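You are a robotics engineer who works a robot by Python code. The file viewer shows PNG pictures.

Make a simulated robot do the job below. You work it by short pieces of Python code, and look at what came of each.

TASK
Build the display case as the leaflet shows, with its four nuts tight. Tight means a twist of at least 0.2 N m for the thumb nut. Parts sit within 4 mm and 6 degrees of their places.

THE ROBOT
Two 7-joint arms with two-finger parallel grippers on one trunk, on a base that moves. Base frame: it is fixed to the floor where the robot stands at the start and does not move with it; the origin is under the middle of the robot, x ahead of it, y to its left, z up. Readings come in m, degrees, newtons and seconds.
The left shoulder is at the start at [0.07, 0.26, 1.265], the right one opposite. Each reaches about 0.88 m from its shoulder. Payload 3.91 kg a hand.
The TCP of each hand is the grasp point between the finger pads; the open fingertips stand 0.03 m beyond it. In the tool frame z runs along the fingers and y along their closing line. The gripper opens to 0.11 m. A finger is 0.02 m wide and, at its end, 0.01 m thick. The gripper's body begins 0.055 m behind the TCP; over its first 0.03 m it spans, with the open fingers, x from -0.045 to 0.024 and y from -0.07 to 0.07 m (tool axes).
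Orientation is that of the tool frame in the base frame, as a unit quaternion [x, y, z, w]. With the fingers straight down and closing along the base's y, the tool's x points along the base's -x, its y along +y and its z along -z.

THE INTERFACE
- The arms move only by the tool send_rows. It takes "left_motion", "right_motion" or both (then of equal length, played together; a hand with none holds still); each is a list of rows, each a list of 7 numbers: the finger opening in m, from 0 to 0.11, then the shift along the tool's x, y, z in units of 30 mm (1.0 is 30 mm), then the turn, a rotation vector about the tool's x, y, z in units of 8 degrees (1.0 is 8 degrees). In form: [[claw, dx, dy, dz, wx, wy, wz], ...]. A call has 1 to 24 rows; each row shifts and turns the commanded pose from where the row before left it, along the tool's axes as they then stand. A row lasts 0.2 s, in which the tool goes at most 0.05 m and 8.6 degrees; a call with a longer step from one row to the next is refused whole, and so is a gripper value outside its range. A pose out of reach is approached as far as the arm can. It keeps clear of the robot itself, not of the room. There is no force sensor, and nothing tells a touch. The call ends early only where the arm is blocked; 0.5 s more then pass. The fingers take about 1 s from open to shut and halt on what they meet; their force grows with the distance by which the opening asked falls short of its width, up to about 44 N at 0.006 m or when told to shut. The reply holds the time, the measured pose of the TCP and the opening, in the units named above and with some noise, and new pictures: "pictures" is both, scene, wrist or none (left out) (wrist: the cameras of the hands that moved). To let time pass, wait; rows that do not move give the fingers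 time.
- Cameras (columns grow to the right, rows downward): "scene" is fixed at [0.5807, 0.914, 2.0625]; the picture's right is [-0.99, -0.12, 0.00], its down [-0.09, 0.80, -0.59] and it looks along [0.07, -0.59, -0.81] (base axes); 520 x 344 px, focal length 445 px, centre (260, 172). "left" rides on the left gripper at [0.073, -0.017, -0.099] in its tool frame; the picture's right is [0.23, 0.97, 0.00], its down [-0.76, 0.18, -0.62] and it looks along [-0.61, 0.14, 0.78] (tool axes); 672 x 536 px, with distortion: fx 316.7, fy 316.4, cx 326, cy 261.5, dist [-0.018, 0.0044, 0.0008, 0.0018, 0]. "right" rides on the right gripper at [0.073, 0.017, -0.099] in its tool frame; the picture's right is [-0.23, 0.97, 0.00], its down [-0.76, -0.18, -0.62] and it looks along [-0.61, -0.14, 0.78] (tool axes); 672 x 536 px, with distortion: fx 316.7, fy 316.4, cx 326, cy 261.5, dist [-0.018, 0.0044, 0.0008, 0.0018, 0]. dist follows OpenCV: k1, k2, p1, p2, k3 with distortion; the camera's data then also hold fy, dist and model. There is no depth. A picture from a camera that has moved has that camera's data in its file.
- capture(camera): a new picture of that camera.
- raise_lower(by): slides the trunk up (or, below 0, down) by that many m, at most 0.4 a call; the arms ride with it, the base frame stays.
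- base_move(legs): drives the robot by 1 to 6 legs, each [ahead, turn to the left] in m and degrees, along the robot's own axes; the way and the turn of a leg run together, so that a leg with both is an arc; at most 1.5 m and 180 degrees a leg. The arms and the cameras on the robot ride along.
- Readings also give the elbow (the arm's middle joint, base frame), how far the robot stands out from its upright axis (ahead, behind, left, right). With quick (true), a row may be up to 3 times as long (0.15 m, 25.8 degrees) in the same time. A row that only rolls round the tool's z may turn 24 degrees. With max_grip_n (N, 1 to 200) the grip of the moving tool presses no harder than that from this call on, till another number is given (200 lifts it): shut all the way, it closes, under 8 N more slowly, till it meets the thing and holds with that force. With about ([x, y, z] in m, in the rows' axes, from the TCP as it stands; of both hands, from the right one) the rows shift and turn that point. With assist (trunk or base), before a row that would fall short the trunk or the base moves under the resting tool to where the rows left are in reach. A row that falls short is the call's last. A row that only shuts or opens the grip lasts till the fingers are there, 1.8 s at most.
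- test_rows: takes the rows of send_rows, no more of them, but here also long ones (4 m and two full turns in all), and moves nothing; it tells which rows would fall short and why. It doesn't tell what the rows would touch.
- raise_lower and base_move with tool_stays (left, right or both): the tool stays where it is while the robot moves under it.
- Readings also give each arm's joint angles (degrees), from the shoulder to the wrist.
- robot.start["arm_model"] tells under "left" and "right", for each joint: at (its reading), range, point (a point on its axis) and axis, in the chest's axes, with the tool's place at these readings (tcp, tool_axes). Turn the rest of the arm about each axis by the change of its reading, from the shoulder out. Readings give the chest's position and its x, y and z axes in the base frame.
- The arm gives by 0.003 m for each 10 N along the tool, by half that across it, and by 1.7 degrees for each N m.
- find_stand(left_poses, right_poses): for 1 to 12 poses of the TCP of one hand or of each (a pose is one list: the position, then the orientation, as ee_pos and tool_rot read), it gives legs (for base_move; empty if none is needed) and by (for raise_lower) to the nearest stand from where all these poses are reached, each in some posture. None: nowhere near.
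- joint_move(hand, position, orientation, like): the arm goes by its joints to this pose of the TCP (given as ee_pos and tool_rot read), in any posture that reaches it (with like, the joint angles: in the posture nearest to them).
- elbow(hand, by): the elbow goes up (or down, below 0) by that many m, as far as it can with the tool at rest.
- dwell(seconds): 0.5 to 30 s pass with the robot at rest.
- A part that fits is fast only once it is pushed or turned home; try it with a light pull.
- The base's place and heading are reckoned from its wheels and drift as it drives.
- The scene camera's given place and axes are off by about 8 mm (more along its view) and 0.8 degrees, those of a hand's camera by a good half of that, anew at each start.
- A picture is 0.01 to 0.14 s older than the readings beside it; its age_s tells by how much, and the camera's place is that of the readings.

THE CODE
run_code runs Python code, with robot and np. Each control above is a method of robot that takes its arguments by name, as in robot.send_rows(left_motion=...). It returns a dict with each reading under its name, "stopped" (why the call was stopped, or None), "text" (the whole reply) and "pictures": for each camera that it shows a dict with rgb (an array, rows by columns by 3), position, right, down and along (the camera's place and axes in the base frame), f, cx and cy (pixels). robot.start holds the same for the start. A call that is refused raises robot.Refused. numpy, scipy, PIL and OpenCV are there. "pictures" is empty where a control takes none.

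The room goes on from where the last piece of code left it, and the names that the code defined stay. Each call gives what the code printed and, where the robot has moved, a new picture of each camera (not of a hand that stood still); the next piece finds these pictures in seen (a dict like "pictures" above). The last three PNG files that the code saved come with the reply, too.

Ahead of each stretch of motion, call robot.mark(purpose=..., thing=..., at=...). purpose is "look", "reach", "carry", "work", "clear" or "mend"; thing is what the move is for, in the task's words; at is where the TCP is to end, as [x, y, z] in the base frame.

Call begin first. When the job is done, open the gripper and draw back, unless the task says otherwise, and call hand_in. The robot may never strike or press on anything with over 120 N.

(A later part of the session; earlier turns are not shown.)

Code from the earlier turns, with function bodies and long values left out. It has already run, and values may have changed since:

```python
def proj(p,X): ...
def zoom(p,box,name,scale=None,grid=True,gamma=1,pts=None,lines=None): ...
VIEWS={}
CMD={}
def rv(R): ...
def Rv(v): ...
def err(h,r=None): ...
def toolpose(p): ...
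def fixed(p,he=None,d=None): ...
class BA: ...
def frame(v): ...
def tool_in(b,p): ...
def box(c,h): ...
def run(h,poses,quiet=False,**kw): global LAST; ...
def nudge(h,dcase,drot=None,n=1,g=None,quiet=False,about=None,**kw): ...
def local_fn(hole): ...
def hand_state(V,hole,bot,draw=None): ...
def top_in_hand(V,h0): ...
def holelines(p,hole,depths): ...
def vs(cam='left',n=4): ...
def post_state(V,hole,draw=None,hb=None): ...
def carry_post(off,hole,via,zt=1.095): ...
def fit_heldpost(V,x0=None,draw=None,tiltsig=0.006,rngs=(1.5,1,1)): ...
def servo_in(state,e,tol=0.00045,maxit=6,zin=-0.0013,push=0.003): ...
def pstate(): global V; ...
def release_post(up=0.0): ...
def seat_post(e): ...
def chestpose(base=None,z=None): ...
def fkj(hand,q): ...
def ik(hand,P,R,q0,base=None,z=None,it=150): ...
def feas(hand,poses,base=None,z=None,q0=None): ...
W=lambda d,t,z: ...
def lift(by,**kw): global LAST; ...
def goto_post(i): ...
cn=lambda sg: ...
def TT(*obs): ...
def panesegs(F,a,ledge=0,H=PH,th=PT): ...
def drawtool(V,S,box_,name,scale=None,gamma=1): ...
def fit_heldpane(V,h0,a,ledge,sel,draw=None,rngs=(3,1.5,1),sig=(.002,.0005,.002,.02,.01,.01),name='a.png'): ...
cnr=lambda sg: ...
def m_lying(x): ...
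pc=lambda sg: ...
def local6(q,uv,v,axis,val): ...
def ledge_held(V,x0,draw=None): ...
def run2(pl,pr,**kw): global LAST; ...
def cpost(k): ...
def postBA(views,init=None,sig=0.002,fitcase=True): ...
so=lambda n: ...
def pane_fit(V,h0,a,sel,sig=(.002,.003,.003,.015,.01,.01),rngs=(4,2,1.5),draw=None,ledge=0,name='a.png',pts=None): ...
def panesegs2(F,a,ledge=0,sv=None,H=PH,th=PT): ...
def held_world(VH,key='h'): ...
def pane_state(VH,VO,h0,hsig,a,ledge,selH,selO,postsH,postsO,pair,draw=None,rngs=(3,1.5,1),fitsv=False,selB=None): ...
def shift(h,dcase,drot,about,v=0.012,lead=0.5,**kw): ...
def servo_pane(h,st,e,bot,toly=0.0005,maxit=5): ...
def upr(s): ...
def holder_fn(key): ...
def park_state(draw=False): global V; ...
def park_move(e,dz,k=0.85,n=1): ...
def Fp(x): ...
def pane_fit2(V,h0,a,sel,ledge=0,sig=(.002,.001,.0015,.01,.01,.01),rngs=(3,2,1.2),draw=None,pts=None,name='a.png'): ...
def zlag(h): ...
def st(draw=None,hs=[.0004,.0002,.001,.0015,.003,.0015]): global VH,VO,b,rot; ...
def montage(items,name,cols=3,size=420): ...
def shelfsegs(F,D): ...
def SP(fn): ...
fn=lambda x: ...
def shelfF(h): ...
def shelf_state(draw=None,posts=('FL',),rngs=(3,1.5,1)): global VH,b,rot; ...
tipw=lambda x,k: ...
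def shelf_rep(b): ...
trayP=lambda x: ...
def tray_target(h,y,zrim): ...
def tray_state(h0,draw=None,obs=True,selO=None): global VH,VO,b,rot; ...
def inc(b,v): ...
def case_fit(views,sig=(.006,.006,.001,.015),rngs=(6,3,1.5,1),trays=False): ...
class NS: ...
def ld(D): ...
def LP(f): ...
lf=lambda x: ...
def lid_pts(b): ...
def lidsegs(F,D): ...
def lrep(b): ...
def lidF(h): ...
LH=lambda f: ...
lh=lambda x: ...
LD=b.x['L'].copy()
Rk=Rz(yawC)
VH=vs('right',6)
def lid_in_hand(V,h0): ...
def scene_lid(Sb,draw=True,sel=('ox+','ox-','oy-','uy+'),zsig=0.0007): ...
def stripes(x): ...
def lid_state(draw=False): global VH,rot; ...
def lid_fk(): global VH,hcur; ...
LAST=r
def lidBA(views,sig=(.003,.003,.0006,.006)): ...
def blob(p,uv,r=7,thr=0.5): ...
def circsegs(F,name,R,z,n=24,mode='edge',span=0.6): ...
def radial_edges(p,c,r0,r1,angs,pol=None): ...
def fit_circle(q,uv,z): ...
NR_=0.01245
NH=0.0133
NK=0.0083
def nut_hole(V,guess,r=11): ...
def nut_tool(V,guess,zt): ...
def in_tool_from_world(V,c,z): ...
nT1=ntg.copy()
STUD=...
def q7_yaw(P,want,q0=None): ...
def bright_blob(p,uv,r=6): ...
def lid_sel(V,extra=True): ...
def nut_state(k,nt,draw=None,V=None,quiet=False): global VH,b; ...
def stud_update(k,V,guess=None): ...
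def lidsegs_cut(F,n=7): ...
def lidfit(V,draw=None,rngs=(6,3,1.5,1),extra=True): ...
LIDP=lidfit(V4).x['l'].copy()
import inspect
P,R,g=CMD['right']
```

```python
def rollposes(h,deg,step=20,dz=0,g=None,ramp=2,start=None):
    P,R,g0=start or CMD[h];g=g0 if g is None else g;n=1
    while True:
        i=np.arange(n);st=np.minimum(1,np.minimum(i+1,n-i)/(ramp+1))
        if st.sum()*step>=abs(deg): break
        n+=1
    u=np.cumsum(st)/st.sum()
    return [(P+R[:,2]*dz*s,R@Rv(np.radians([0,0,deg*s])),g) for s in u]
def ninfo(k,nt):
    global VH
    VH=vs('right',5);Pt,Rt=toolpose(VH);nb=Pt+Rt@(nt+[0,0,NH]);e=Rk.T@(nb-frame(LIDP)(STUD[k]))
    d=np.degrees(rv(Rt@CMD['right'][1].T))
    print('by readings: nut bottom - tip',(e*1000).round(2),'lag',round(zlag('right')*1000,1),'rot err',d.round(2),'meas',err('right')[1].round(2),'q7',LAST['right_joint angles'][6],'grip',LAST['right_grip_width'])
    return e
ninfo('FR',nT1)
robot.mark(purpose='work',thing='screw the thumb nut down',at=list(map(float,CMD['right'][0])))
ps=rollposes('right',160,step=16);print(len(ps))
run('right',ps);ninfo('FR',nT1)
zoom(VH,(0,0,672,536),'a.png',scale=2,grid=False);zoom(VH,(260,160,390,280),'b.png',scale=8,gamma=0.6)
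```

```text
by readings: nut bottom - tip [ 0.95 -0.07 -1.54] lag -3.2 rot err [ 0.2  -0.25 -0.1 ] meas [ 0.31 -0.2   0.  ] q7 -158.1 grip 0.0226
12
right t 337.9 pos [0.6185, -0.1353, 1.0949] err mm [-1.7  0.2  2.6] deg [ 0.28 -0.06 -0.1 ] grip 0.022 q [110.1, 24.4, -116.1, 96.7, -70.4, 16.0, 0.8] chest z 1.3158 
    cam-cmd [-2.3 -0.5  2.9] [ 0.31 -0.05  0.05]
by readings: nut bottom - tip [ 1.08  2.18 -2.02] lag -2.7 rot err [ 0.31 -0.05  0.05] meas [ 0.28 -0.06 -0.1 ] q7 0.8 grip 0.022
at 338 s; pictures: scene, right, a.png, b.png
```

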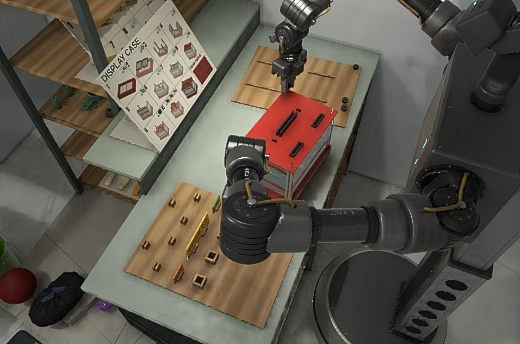

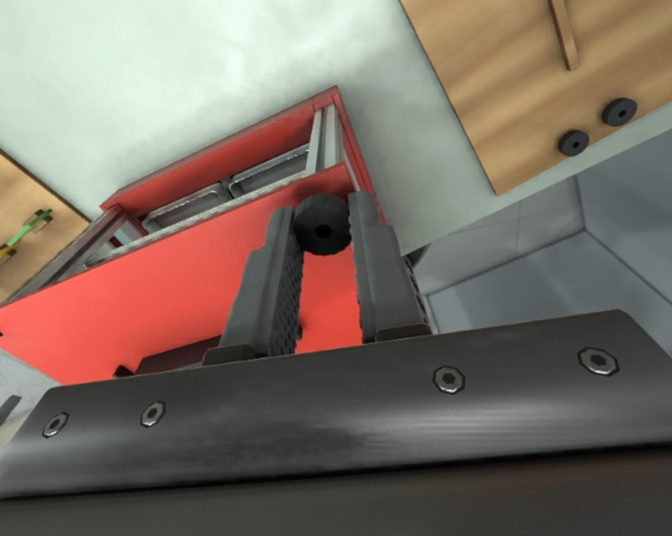

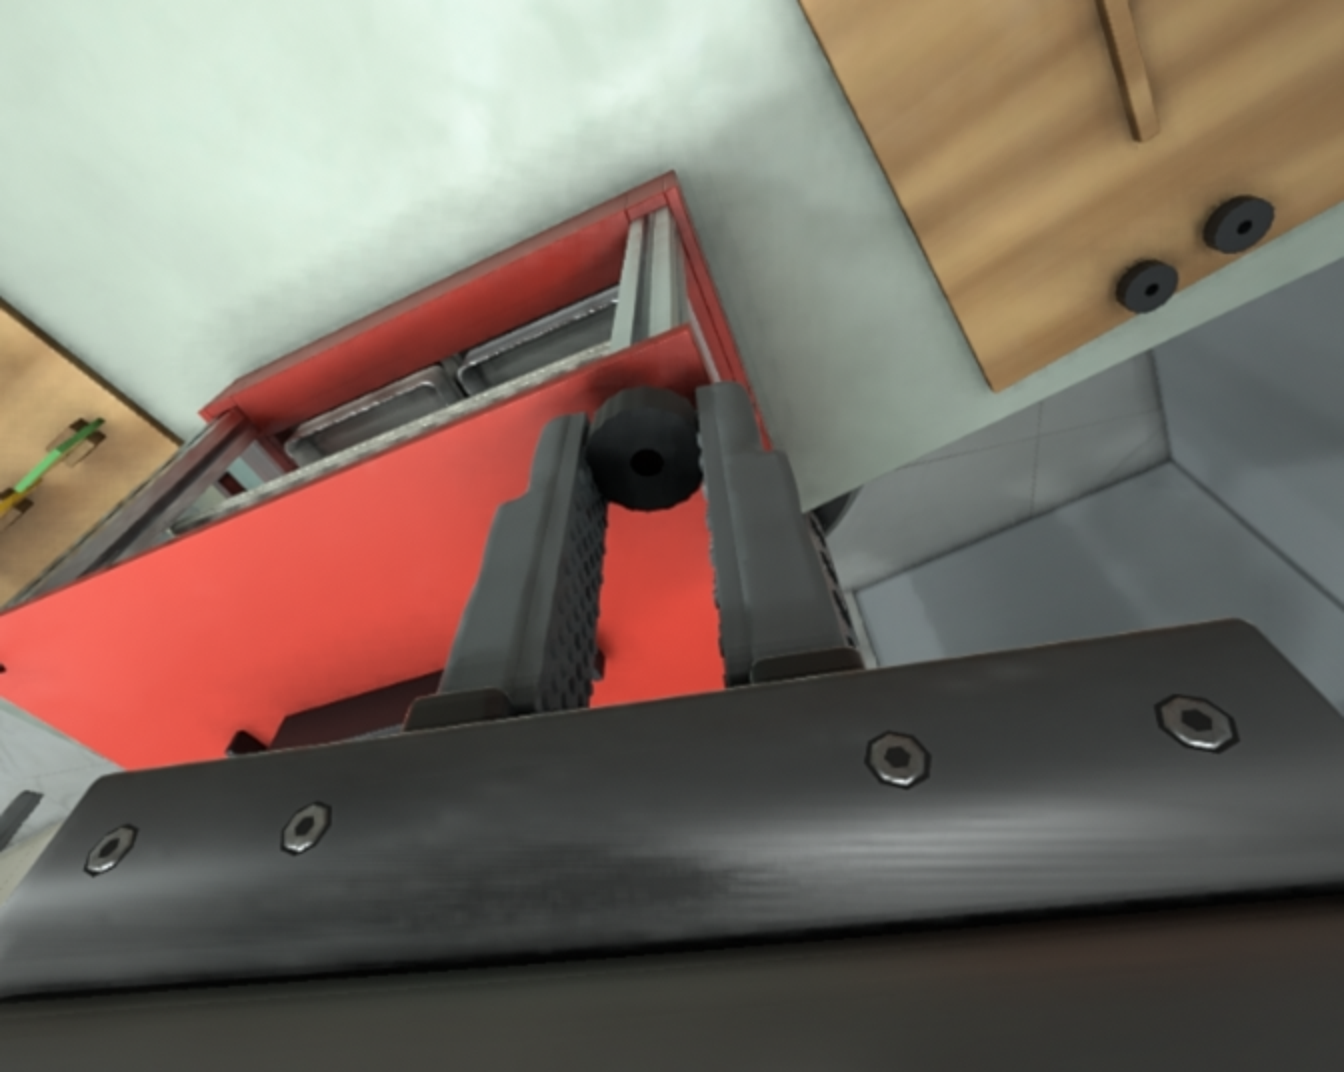

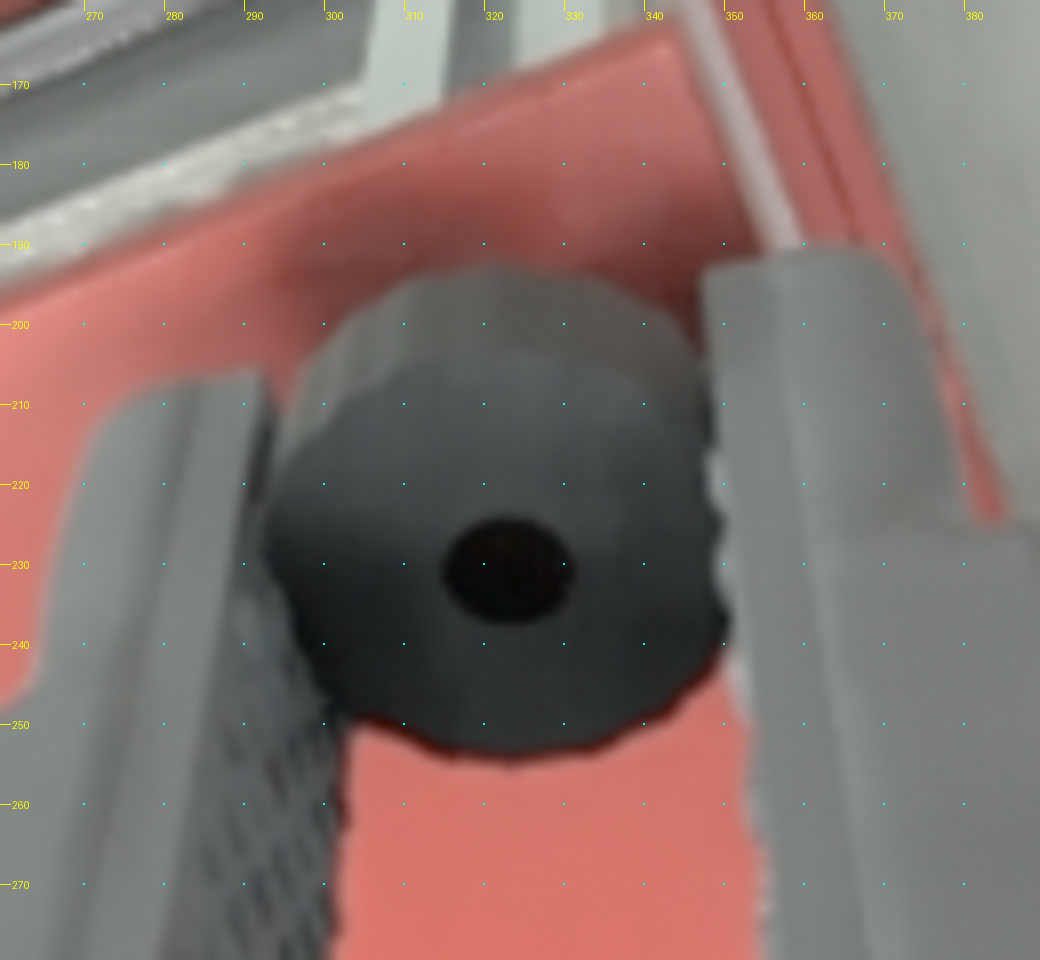

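```python
ps=rollposes('right',160,step=20);print(len(ps))
run('right',ps);ninfo('FR',nT1)
try: nut_state('FR',nT1,V=VH)
except Exception as ex: print(ex)
zoom(VH,(260,160,390,280),'b.png',scale=8,gamma=0.6)
```

```text
10
right t 340.3 pos [0.6191, -0.1346, 1.096] err mm [-1.1  0.9  3.7] deg [0.08 0.08 0.14] grip 0.022 q [107.8, 24.9, -112.0, 95.8, -74.3, 14.4, 159.6] chest z 1.3163 
    cam-cmd [-2.2  0.6  3.5] [0.08 0.03 0.12]
by readings: nut bottom - tip [ 1.27  1.63 -1.14] lag -3.6 rot err [0.08 0.03 0.12] meas [0.08 0.08 0.14] q7 159.6 grip 0.022
nut bottom - tip [-0.58 -0.55 -1.16] tilt [-0.18 -0.12] dl [2.3 1.1 0.  2.4] lag -3.6 [(108, 0.18)]
at 340 s; pictures: scene, right, b.png
```

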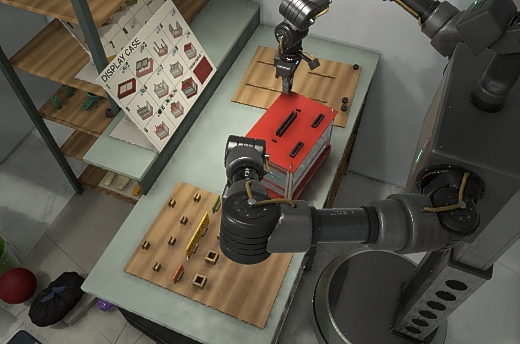

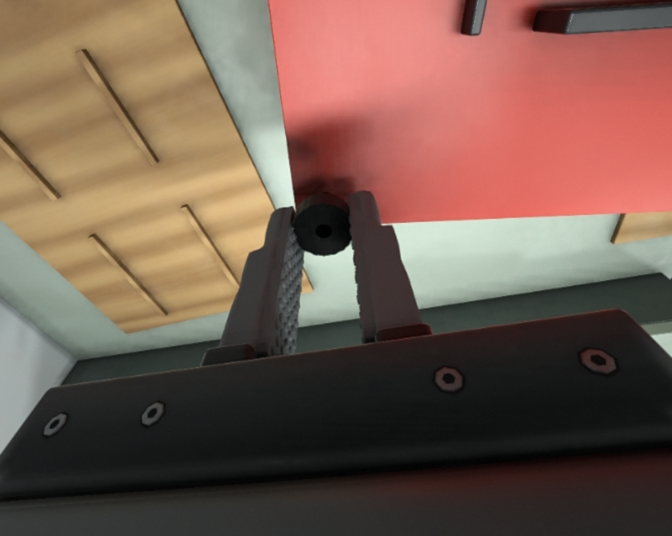

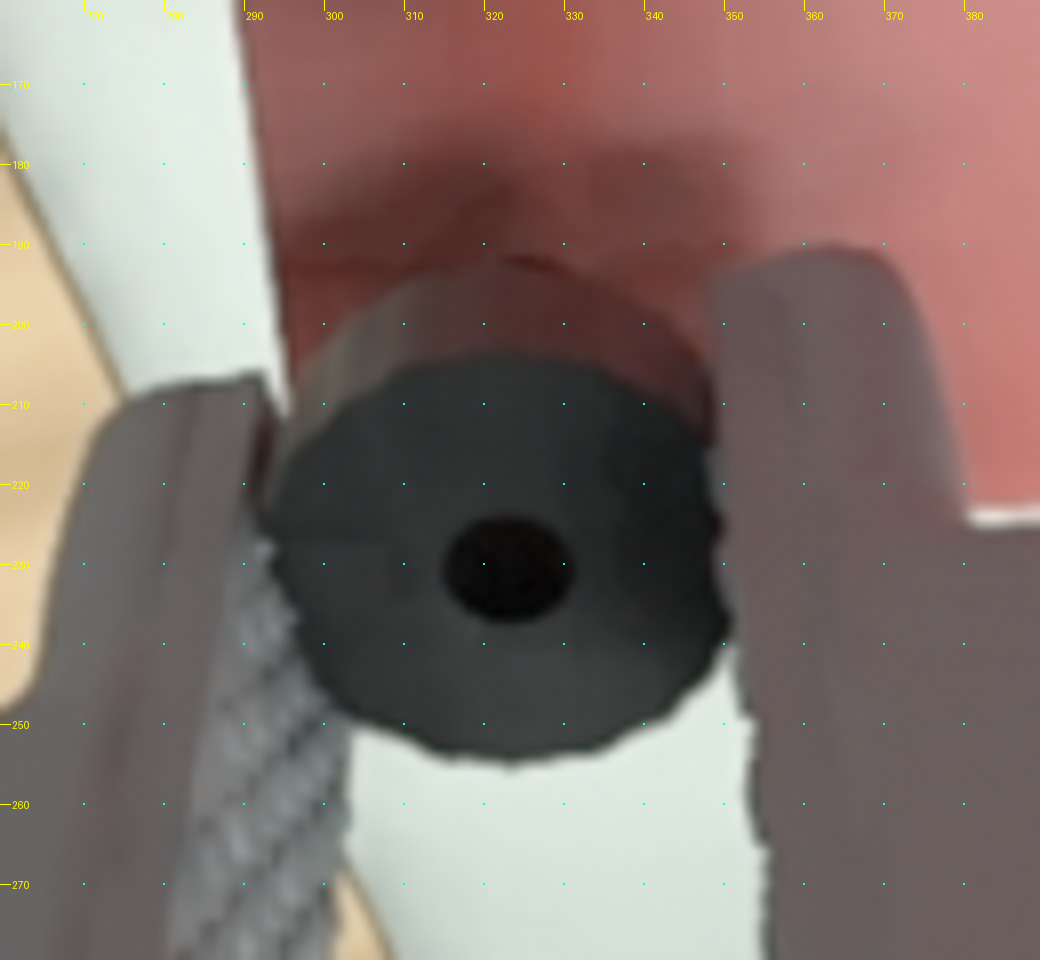

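```python
ks=[k for k in VIEWS if k.startswith('v') and k[1:].isdigit()];print(ks)
for k in ks:
    V=VIEWS[k]
    if V['cam']!='right': continue
    Pt,Rt=toolpose(V);print(k,Pt.round(4),round(np.degrees(np.arctan2(-Rt[1,0],-Rt[0,0])),1),V['grip'],end=' ')
    try: nut_state('FR',nT1,V=V)
    except Exception as ex: print(ex)
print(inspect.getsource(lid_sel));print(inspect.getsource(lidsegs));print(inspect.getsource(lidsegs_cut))
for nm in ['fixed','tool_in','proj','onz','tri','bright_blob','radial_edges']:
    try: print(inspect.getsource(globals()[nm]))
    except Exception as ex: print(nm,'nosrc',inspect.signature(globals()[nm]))
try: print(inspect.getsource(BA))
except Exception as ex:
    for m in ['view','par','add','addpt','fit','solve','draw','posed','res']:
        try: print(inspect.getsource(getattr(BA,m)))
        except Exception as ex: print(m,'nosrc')
```

```text
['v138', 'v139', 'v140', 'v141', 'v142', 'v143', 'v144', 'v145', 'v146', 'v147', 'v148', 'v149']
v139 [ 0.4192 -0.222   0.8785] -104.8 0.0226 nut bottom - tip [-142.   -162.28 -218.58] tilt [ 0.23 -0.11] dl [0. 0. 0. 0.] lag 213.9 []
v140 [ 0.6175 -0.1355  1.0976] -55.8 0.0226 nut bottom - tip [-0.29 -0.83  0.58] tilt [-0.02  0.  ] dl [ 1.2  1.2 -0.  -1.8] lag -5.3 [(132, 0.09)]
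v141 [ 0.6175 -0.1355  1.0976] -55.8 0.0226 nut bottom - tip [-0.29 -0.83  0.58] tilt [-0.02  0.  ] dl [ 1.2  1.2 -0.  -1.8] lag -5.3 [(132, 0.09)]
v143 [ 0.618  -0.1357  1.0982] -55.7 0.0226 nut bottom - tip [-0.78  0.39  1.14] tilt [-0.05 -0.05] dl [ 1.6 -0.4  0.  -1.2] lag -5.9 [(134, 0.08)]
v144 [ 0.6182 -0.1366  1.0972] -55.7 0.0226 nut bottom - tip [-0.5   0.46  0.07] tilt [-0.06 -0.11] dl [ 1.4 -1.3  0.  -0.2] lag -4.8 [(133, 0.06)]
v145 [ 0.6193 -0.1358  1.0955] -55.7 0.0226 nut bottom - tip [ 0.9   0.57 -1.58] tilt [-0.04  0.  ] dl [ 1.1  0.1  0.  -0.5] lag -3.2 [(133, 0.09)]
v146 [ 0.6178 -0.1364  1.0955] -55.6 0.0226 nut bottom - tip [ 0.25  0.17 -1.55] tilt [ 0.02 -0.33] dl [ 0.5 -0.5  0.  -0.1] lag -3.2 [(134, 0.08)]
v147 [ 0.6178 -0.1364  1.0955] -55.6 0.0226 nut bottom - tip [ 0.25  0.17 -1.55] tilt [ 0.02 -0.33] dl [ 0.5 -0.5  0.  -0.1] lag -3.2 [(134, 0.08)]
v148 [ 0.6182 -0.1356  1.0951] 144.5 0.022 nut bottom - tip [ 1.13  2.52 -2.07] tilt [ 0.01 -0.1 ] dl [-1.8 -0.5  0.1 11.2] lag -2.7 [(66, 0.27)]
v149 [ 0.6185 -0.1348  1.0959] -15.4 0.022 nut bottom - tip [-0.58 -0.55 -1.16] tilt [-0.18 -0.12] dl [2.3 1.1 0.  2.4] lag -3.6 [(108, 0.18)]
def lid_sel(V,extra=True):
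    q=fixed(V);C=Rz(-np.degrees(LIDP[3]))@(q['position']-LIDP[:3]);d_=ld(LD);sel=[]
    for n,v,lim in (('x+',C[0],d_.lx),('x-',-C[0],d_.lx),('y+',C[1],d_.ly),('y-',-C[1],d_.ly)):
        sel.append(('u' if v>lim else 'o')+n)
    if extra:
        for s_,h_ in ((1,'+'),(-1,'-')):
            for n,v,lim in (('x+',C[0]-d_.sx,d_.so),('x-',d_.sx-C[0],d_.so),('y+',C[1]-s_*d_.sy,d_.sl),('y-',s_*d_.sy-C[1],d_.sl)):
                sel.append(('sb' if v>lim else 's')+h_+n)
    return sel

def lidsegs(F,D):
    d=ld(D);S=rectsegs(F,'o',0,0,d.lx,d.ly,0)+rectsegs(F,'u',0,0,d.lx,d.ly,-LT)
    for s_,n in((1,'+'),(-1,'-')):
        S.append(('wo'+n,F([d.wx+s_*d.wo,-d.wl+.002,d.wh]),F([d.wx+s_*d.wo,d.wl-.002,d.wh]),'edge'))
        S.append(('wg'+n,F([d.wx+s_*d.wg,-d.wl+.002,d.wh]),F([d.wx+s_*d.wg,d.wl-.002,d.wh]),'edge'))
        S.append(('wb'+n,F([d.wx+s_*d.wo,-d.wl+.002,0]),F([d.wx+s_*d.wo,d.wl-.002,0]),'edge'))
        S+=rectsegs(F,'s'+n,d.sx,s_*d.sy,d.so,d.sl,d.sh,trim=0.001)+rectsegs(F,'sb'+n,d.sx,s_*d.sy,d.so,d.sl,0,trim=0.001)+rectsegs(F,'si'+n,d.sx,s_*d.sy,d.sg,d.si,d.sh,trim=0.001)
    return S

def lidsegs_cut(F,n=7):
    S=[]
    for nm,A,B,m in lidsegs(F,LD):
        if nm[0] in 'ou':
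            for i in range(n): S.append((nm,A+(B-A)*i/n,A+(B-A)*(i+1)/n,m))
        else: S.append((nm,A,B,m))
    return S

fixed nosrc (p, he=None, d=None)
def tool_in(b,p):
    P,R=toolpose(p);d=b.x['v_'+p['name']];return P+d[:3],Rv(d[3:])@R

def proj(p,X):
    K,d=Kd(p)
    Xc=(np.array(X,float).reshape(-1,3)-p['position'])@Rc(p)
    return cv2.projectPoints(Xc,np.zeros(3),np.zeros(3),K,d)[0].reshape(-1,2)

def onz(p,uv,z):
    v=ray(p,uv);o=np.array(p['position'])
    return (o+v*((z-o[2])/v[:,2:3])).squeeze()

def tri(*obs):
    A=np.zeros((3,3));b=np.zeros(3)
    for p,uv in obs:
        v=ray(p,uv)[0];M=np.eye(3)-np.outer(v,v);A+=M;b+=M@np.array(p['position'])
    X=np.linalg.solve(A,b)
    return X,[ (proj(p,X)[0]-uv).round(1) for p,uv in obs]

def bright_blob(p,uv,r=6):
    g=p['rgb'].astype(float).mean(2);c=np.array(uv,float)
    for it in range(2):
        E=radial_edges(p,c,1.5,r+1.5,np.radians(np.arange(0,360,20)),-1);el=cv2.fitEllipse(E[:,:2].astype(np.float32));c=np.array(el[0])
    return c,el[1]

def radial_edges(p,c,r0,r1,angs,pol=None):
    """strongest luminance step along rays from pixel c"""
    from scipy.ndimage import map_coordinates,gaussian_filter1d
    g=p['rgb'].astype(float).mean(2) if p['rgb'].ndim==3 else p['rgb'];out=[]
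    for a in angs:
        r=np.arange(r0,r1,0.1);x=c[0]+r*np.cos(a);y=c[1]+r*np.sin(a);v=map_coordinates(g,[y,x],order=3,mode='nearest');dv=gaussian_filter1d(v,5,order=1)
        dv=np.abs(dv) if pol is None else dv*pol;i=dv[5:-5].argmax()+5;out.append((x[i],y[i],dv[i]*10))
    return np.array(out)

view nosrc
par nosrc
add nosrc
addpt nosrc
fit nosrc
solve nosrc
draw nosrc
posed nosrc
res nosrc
at 340 s; pictures: none, as the robot has not moved
```

```python
V=VIEWS['v148'];b=lidfit(V);q=b.posed(V)
print(b.x['l'],LIDP)
b.draw(V,(150,60,420,300),'a.png')
F=frame(b.x['l'])
V=VIEWS['v149'];b=lidfit(V);q=b.posed(V)
b.draw(V,(250,0,672,260),'b.png')
print(ld(LD).__dict__ if hasattr(ld(LD),'__dict__') else ld(LD))
print({k:(v*1000).round(2) for k,v in STUD.items()})
print([k for k in VIEWS])
```

```text
[ 0.5954  0.0101  1.0491 -0.4345] [ 0.5973  0.0107  1.0491 -0.4457]
{'lx': np.float64(0.09472676887246616), 'ly': np.float64(0.13929016013219006), 'wl': np.float64(0.049863323746105186), 'wg': np.float64(0.0028017336107421815), 'wo': np.float64(0.00794085351125113), 'wh': np.float64(0.019360156441576144), 'ey': np.float64(0.07052832789294719), 'et': np.float64(0.003899510316305145), 'ew': np.float64(0.007781774349894931), 'eh': np.float64(0.009298548483619355), 'sx': np.float64(-0.062102772125949494), 'sy': np.float64(0.06601489020527601), 'so': np.float64(0.007688892233759862), 'sl': np.float64(0.02920715797381833), 'sh': np.float64(0.00894308750053554), 'sg': np.float64(0.0025473603557583466), 'si': np.float64(0.025313218478385364), 'wx': np.float64(0.009926772812847567)}
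{'NR': array([ -80.4, -125.6,   15. ]), 'FR': array([  80.94, -124.44,   15.  ]), 'FL': array([ 80.5, 124.9,  15. ]), 'NL': array([-80.4, 124.9,  15. ])}
['L1', 'R1', 'S1', 'leaf1', 'leaf2', 'b1', 't1', 'L0', 'R0', 'S0', 't2', 't3', 'p1', 'p2', 'p3', 't4', 't5', 'p4', 'p5', 'p6', 'q1', 'q2', 'q3', 'q4', 'i1', 'i2', 'i3', 'i4', 'i5', 'i6', 'i7', 'i8_0', 'i8_1', 'i8_2', 'i9', 'i10', 'i11', 'i12', 'g1', 'g2', 'g3', 'R2', 'S2', 's1', 's2', 's3', 'S3', 's4', 'R3', 'S4', 'm1', 'm2', 'm3', 'm4', 'r4', 'm5', 'r5', 'r6', 'r7', 'm6', 'f1', 'r8', 'f2', 'f3', 'f4', 'trayB1', 'shelf1', 'shelf0', 'shelf2', 'shelf3', 'trayB2', 'trayB3', 'trayB4', 'trayB5', 'caseR5', 'preturnR', 'preturnS', 'preturnL', 'postturnR', 'postturnL', 'postturnS', 'lid1', 'lid2', 'lid3', 'lidhoverS', 'v138', 'lidon1', 'lidon2', 'turn2L', 'turn2S', 'nut1', 'nut2', 'v139', 'nut3', 'nut4', 'v140', 'v141', 'v142', 'v143', 'v144', 'v145', 'v146', 'v147', 'v148', 'v149']
at 340 s; pictures: a.png, b.png
```

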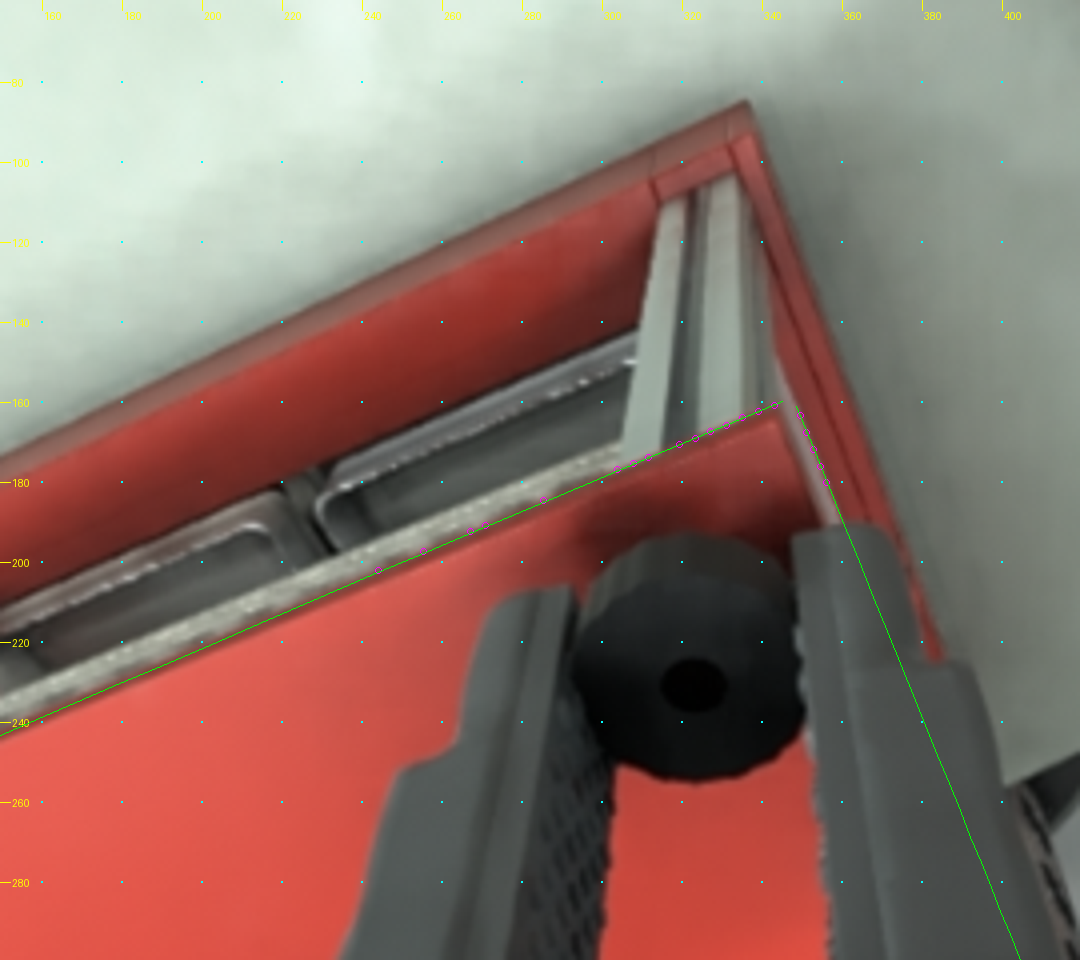

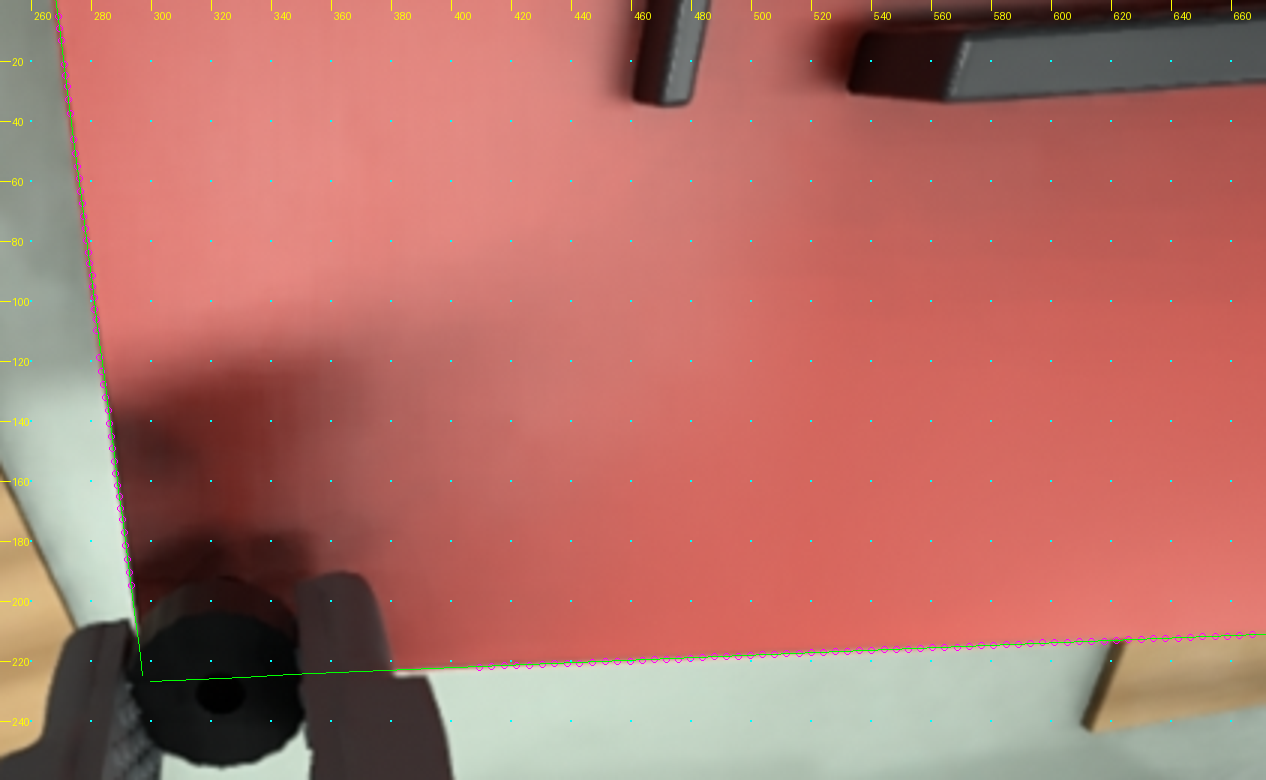

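```python
robot.mark(purpose='work',thing='check the thumb nut with a light pull',at=list(map(float,CMD['right'][0]+[0,0,0.0065])))
nudge('right',[0,0,0.0065],n=2);ninfo('FR',nT1);nut_state('FR',nT1,V=VH)
zoom(VH,(260,160,390,280),'b.png',scale=8,gamma=0.6)
```

```text
right t 341.1 pos [0.6182, -0.1342, 1.0976] err mm [-2.   1.3 -1.2] deg [-0.01  0.21  0.14] grip 0.022 q [109.3, 24.5, -114.4, 96.4, -72.3, 15.6, 160.5] chest z 1.3167 
    cam-cmd [-2.4 -0.1 -2. ] [0.08 0.16 0.  ]
by readings: nut bottom - tip [0.78 1.21 0.14] lag 1.6 rot err [0.08 0.16 0.  ] meas [-0.01  0.21  0.14] q7 160.5 grip 0.022
nut bottom - tip [1.07 0.09 0.15] tilt [-0.24  0.  ] dl [ 0.5  1.2 -0.  -1.7] lag 1.6 [(105, 0.18)]
at 341 s; pictures: scene, b.png
```

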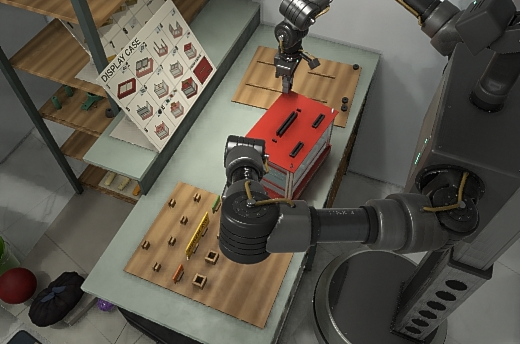

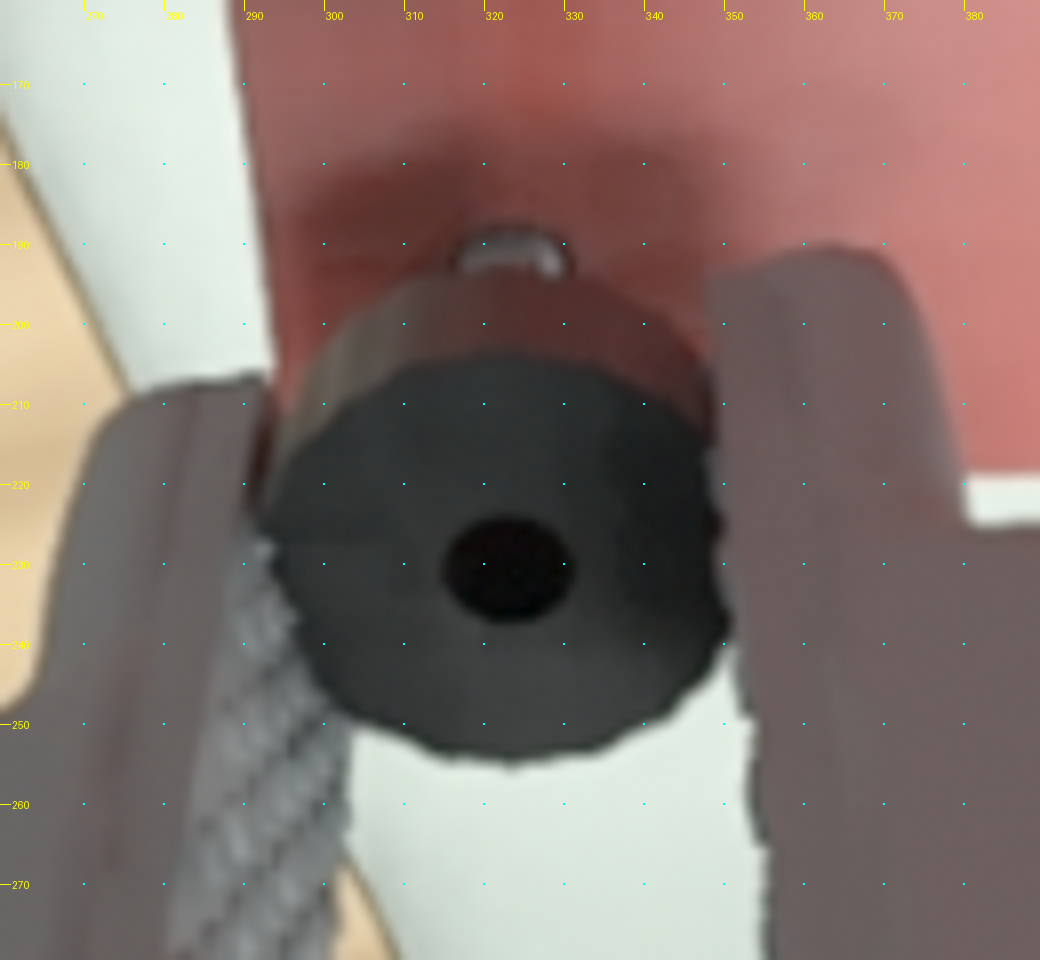

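```python
nudge('right',[0,0,0.003],n=1);ninfo('FR',nT1);nut_state('FR',nT1,V=VH)
zoom(VH,(260,160,390,280),'b.png',scale=8,gamma=0.6)
```

```text
right t 341.6 pos [0.619, -0.1353, 1.1014] err mm [-1.2  0.2 -0.4] deg [0.1  0.2  0.03] grip 0.022 q [109.7, 24.5, -114.2, 96.3, -72.6, 15.9, 160.3] chest z 1.3168 
    cam-cmd [-2.5 -0.9 -0.4] [0.11 0.04 0.05]
by readings: nut bottom - tip [1.58 0.57 4.35] lag 0.4 rot err [0.11 0.04 0.05] meas [0.1  0.2  0.03] q7 160.3 grip 0.022
nut bottom - tip [1.66 0.08 4.35] tilt [-0.15 -0.1 ] dl [ 0.3  0.5 -0.  -0.9] lag 0.4 [(104, 0.17)]
at 342 s; pictures: scene, right, b.png
```

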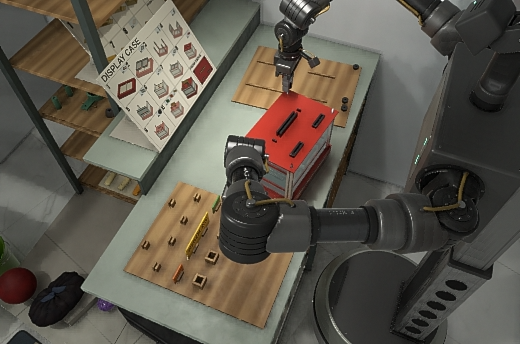

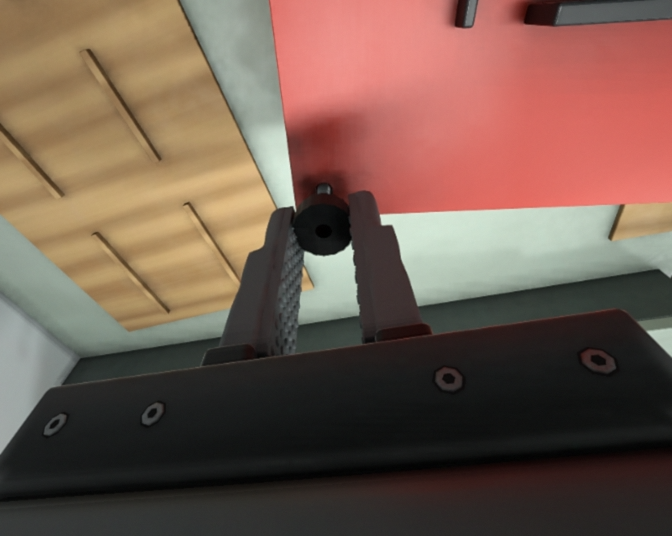

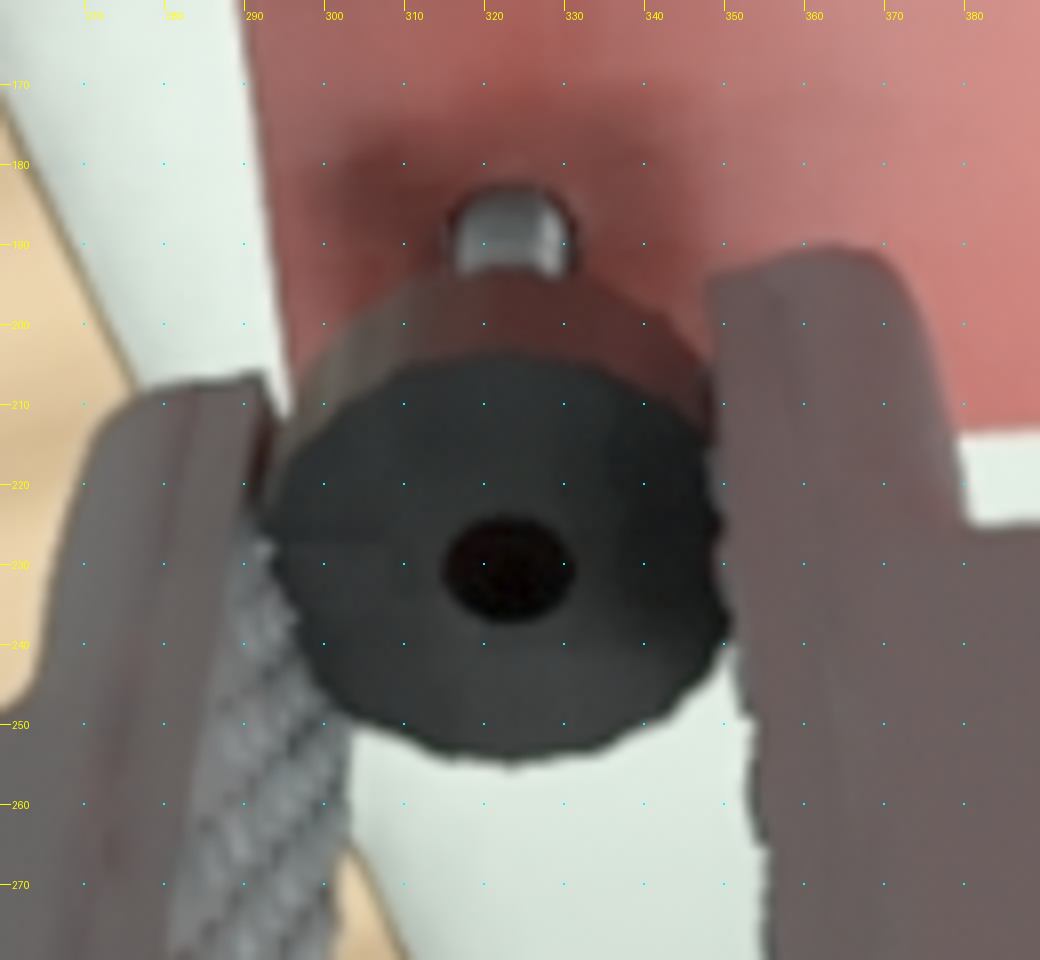

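```python
VC=VH;VIEWS['nutA']=VC
for k in ['v147','v148','v149']: VIEWS['keep'+k]=VIEWS[k]
V=VIEWS['nut4'];q=fixed(V);c=proj(q,frame(LIDP)(STUD['FR']))[0];print(c)
zoom(V,(c[0]-30,c[1]-35,c[0]+30,c[1]+25),'a.png',scale=16,gamma=0.7)
V=VIEWS['nut1'];zoom(V,(0,0,672,536),'b.png',scale=2)
V=VIEWS['lidon2'];zoom(V,(0,0,672,536),'c.png',scale=2)
```

```text
[327.1775 185.3465]
at 342 s; pictures: a.png, b.png, c.png
```

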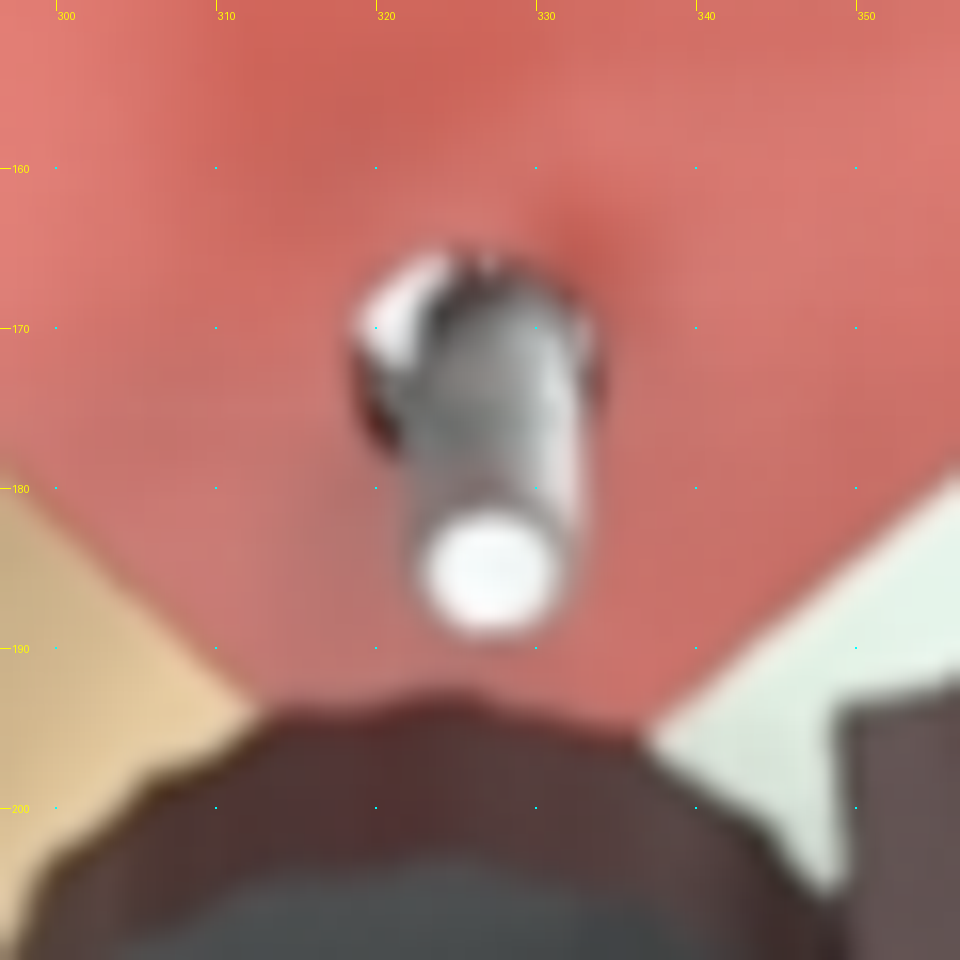

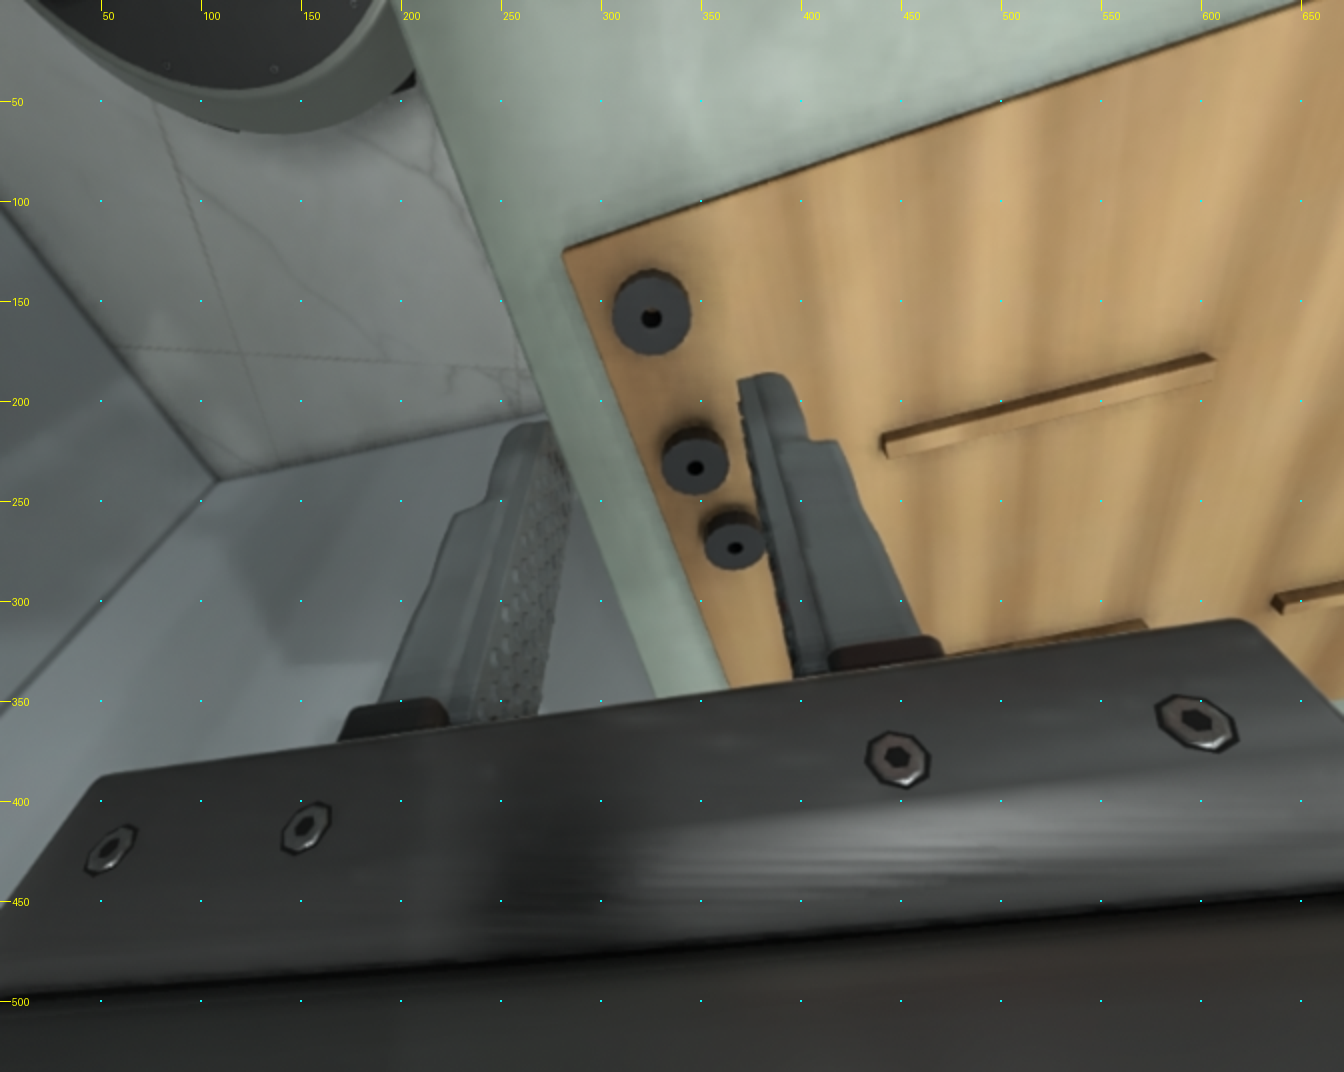

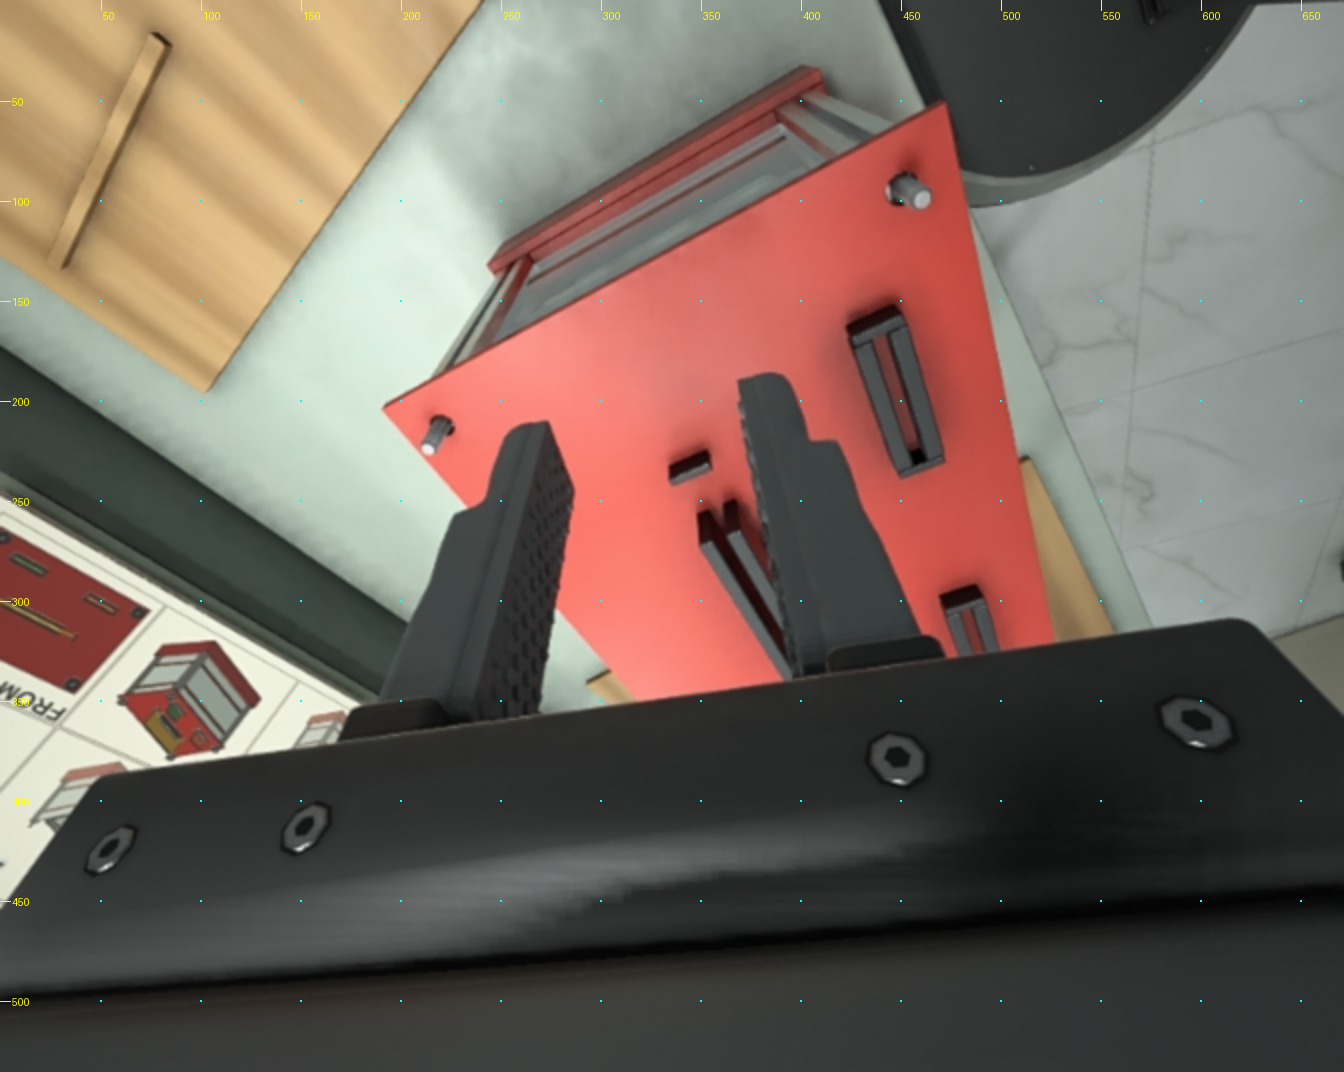

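```python
def circ(Pt,Rt,c,r,n=48):
    a=np.linspace(0,2*np.pi,n);return np.array([Pt+Rt@(np.array(c)+[r*np.cos(t),r*np.sin(t),0]) for t in a])
def over(V,name,k='FR',nt=None,box_=(280,155,370,265),gam=0.6):
    nt=nT1 if nt is None else nt
    b=lidfit(V);q=b.posed(V);Pt,Rt=tool_in(b,V);F=frame(b.x['l']);L=[]
    for z,r in ((0,NR_),(0,0.0033),(NK,NR_)): L.append(proj(q,circ(Pt,Rt,nt+[0,0,z],r)))
    S=F(STUD[k]);L.append(proj(q,circ(S,np.eye(3),[0,0,-0.015],0.003)));L.append(proj(q,circ(S,np.eye(3),[0,0,0],0.0023)))
    ax=proj(q,[Pt+Rt@(nt+[0,0,z]) for z in (0,NH,((S-Pt)@Rt)[2]-nt[2]+0.015)]);print(ax.round(1))
    zoom(V,box_,name,scale=10,gamma=gam,lines=L,pts=ax)
over(VC,'a.png');over(VIEWS['nut4'],'b.png');over(VIEWS['keepv147'],'c.png')
```

```text
[[323.2 231.1]
 [323.5 214.6]
 [323.8 194.6]]
[[323.2 231.1]
 [323.5 214.6]
 [324.2 172.3]]
[[323.2 231.1]
 [323.5 214.6]
 [323.7 200.3]]
at 342 s; pictures: a.png, b.png, c.png
```

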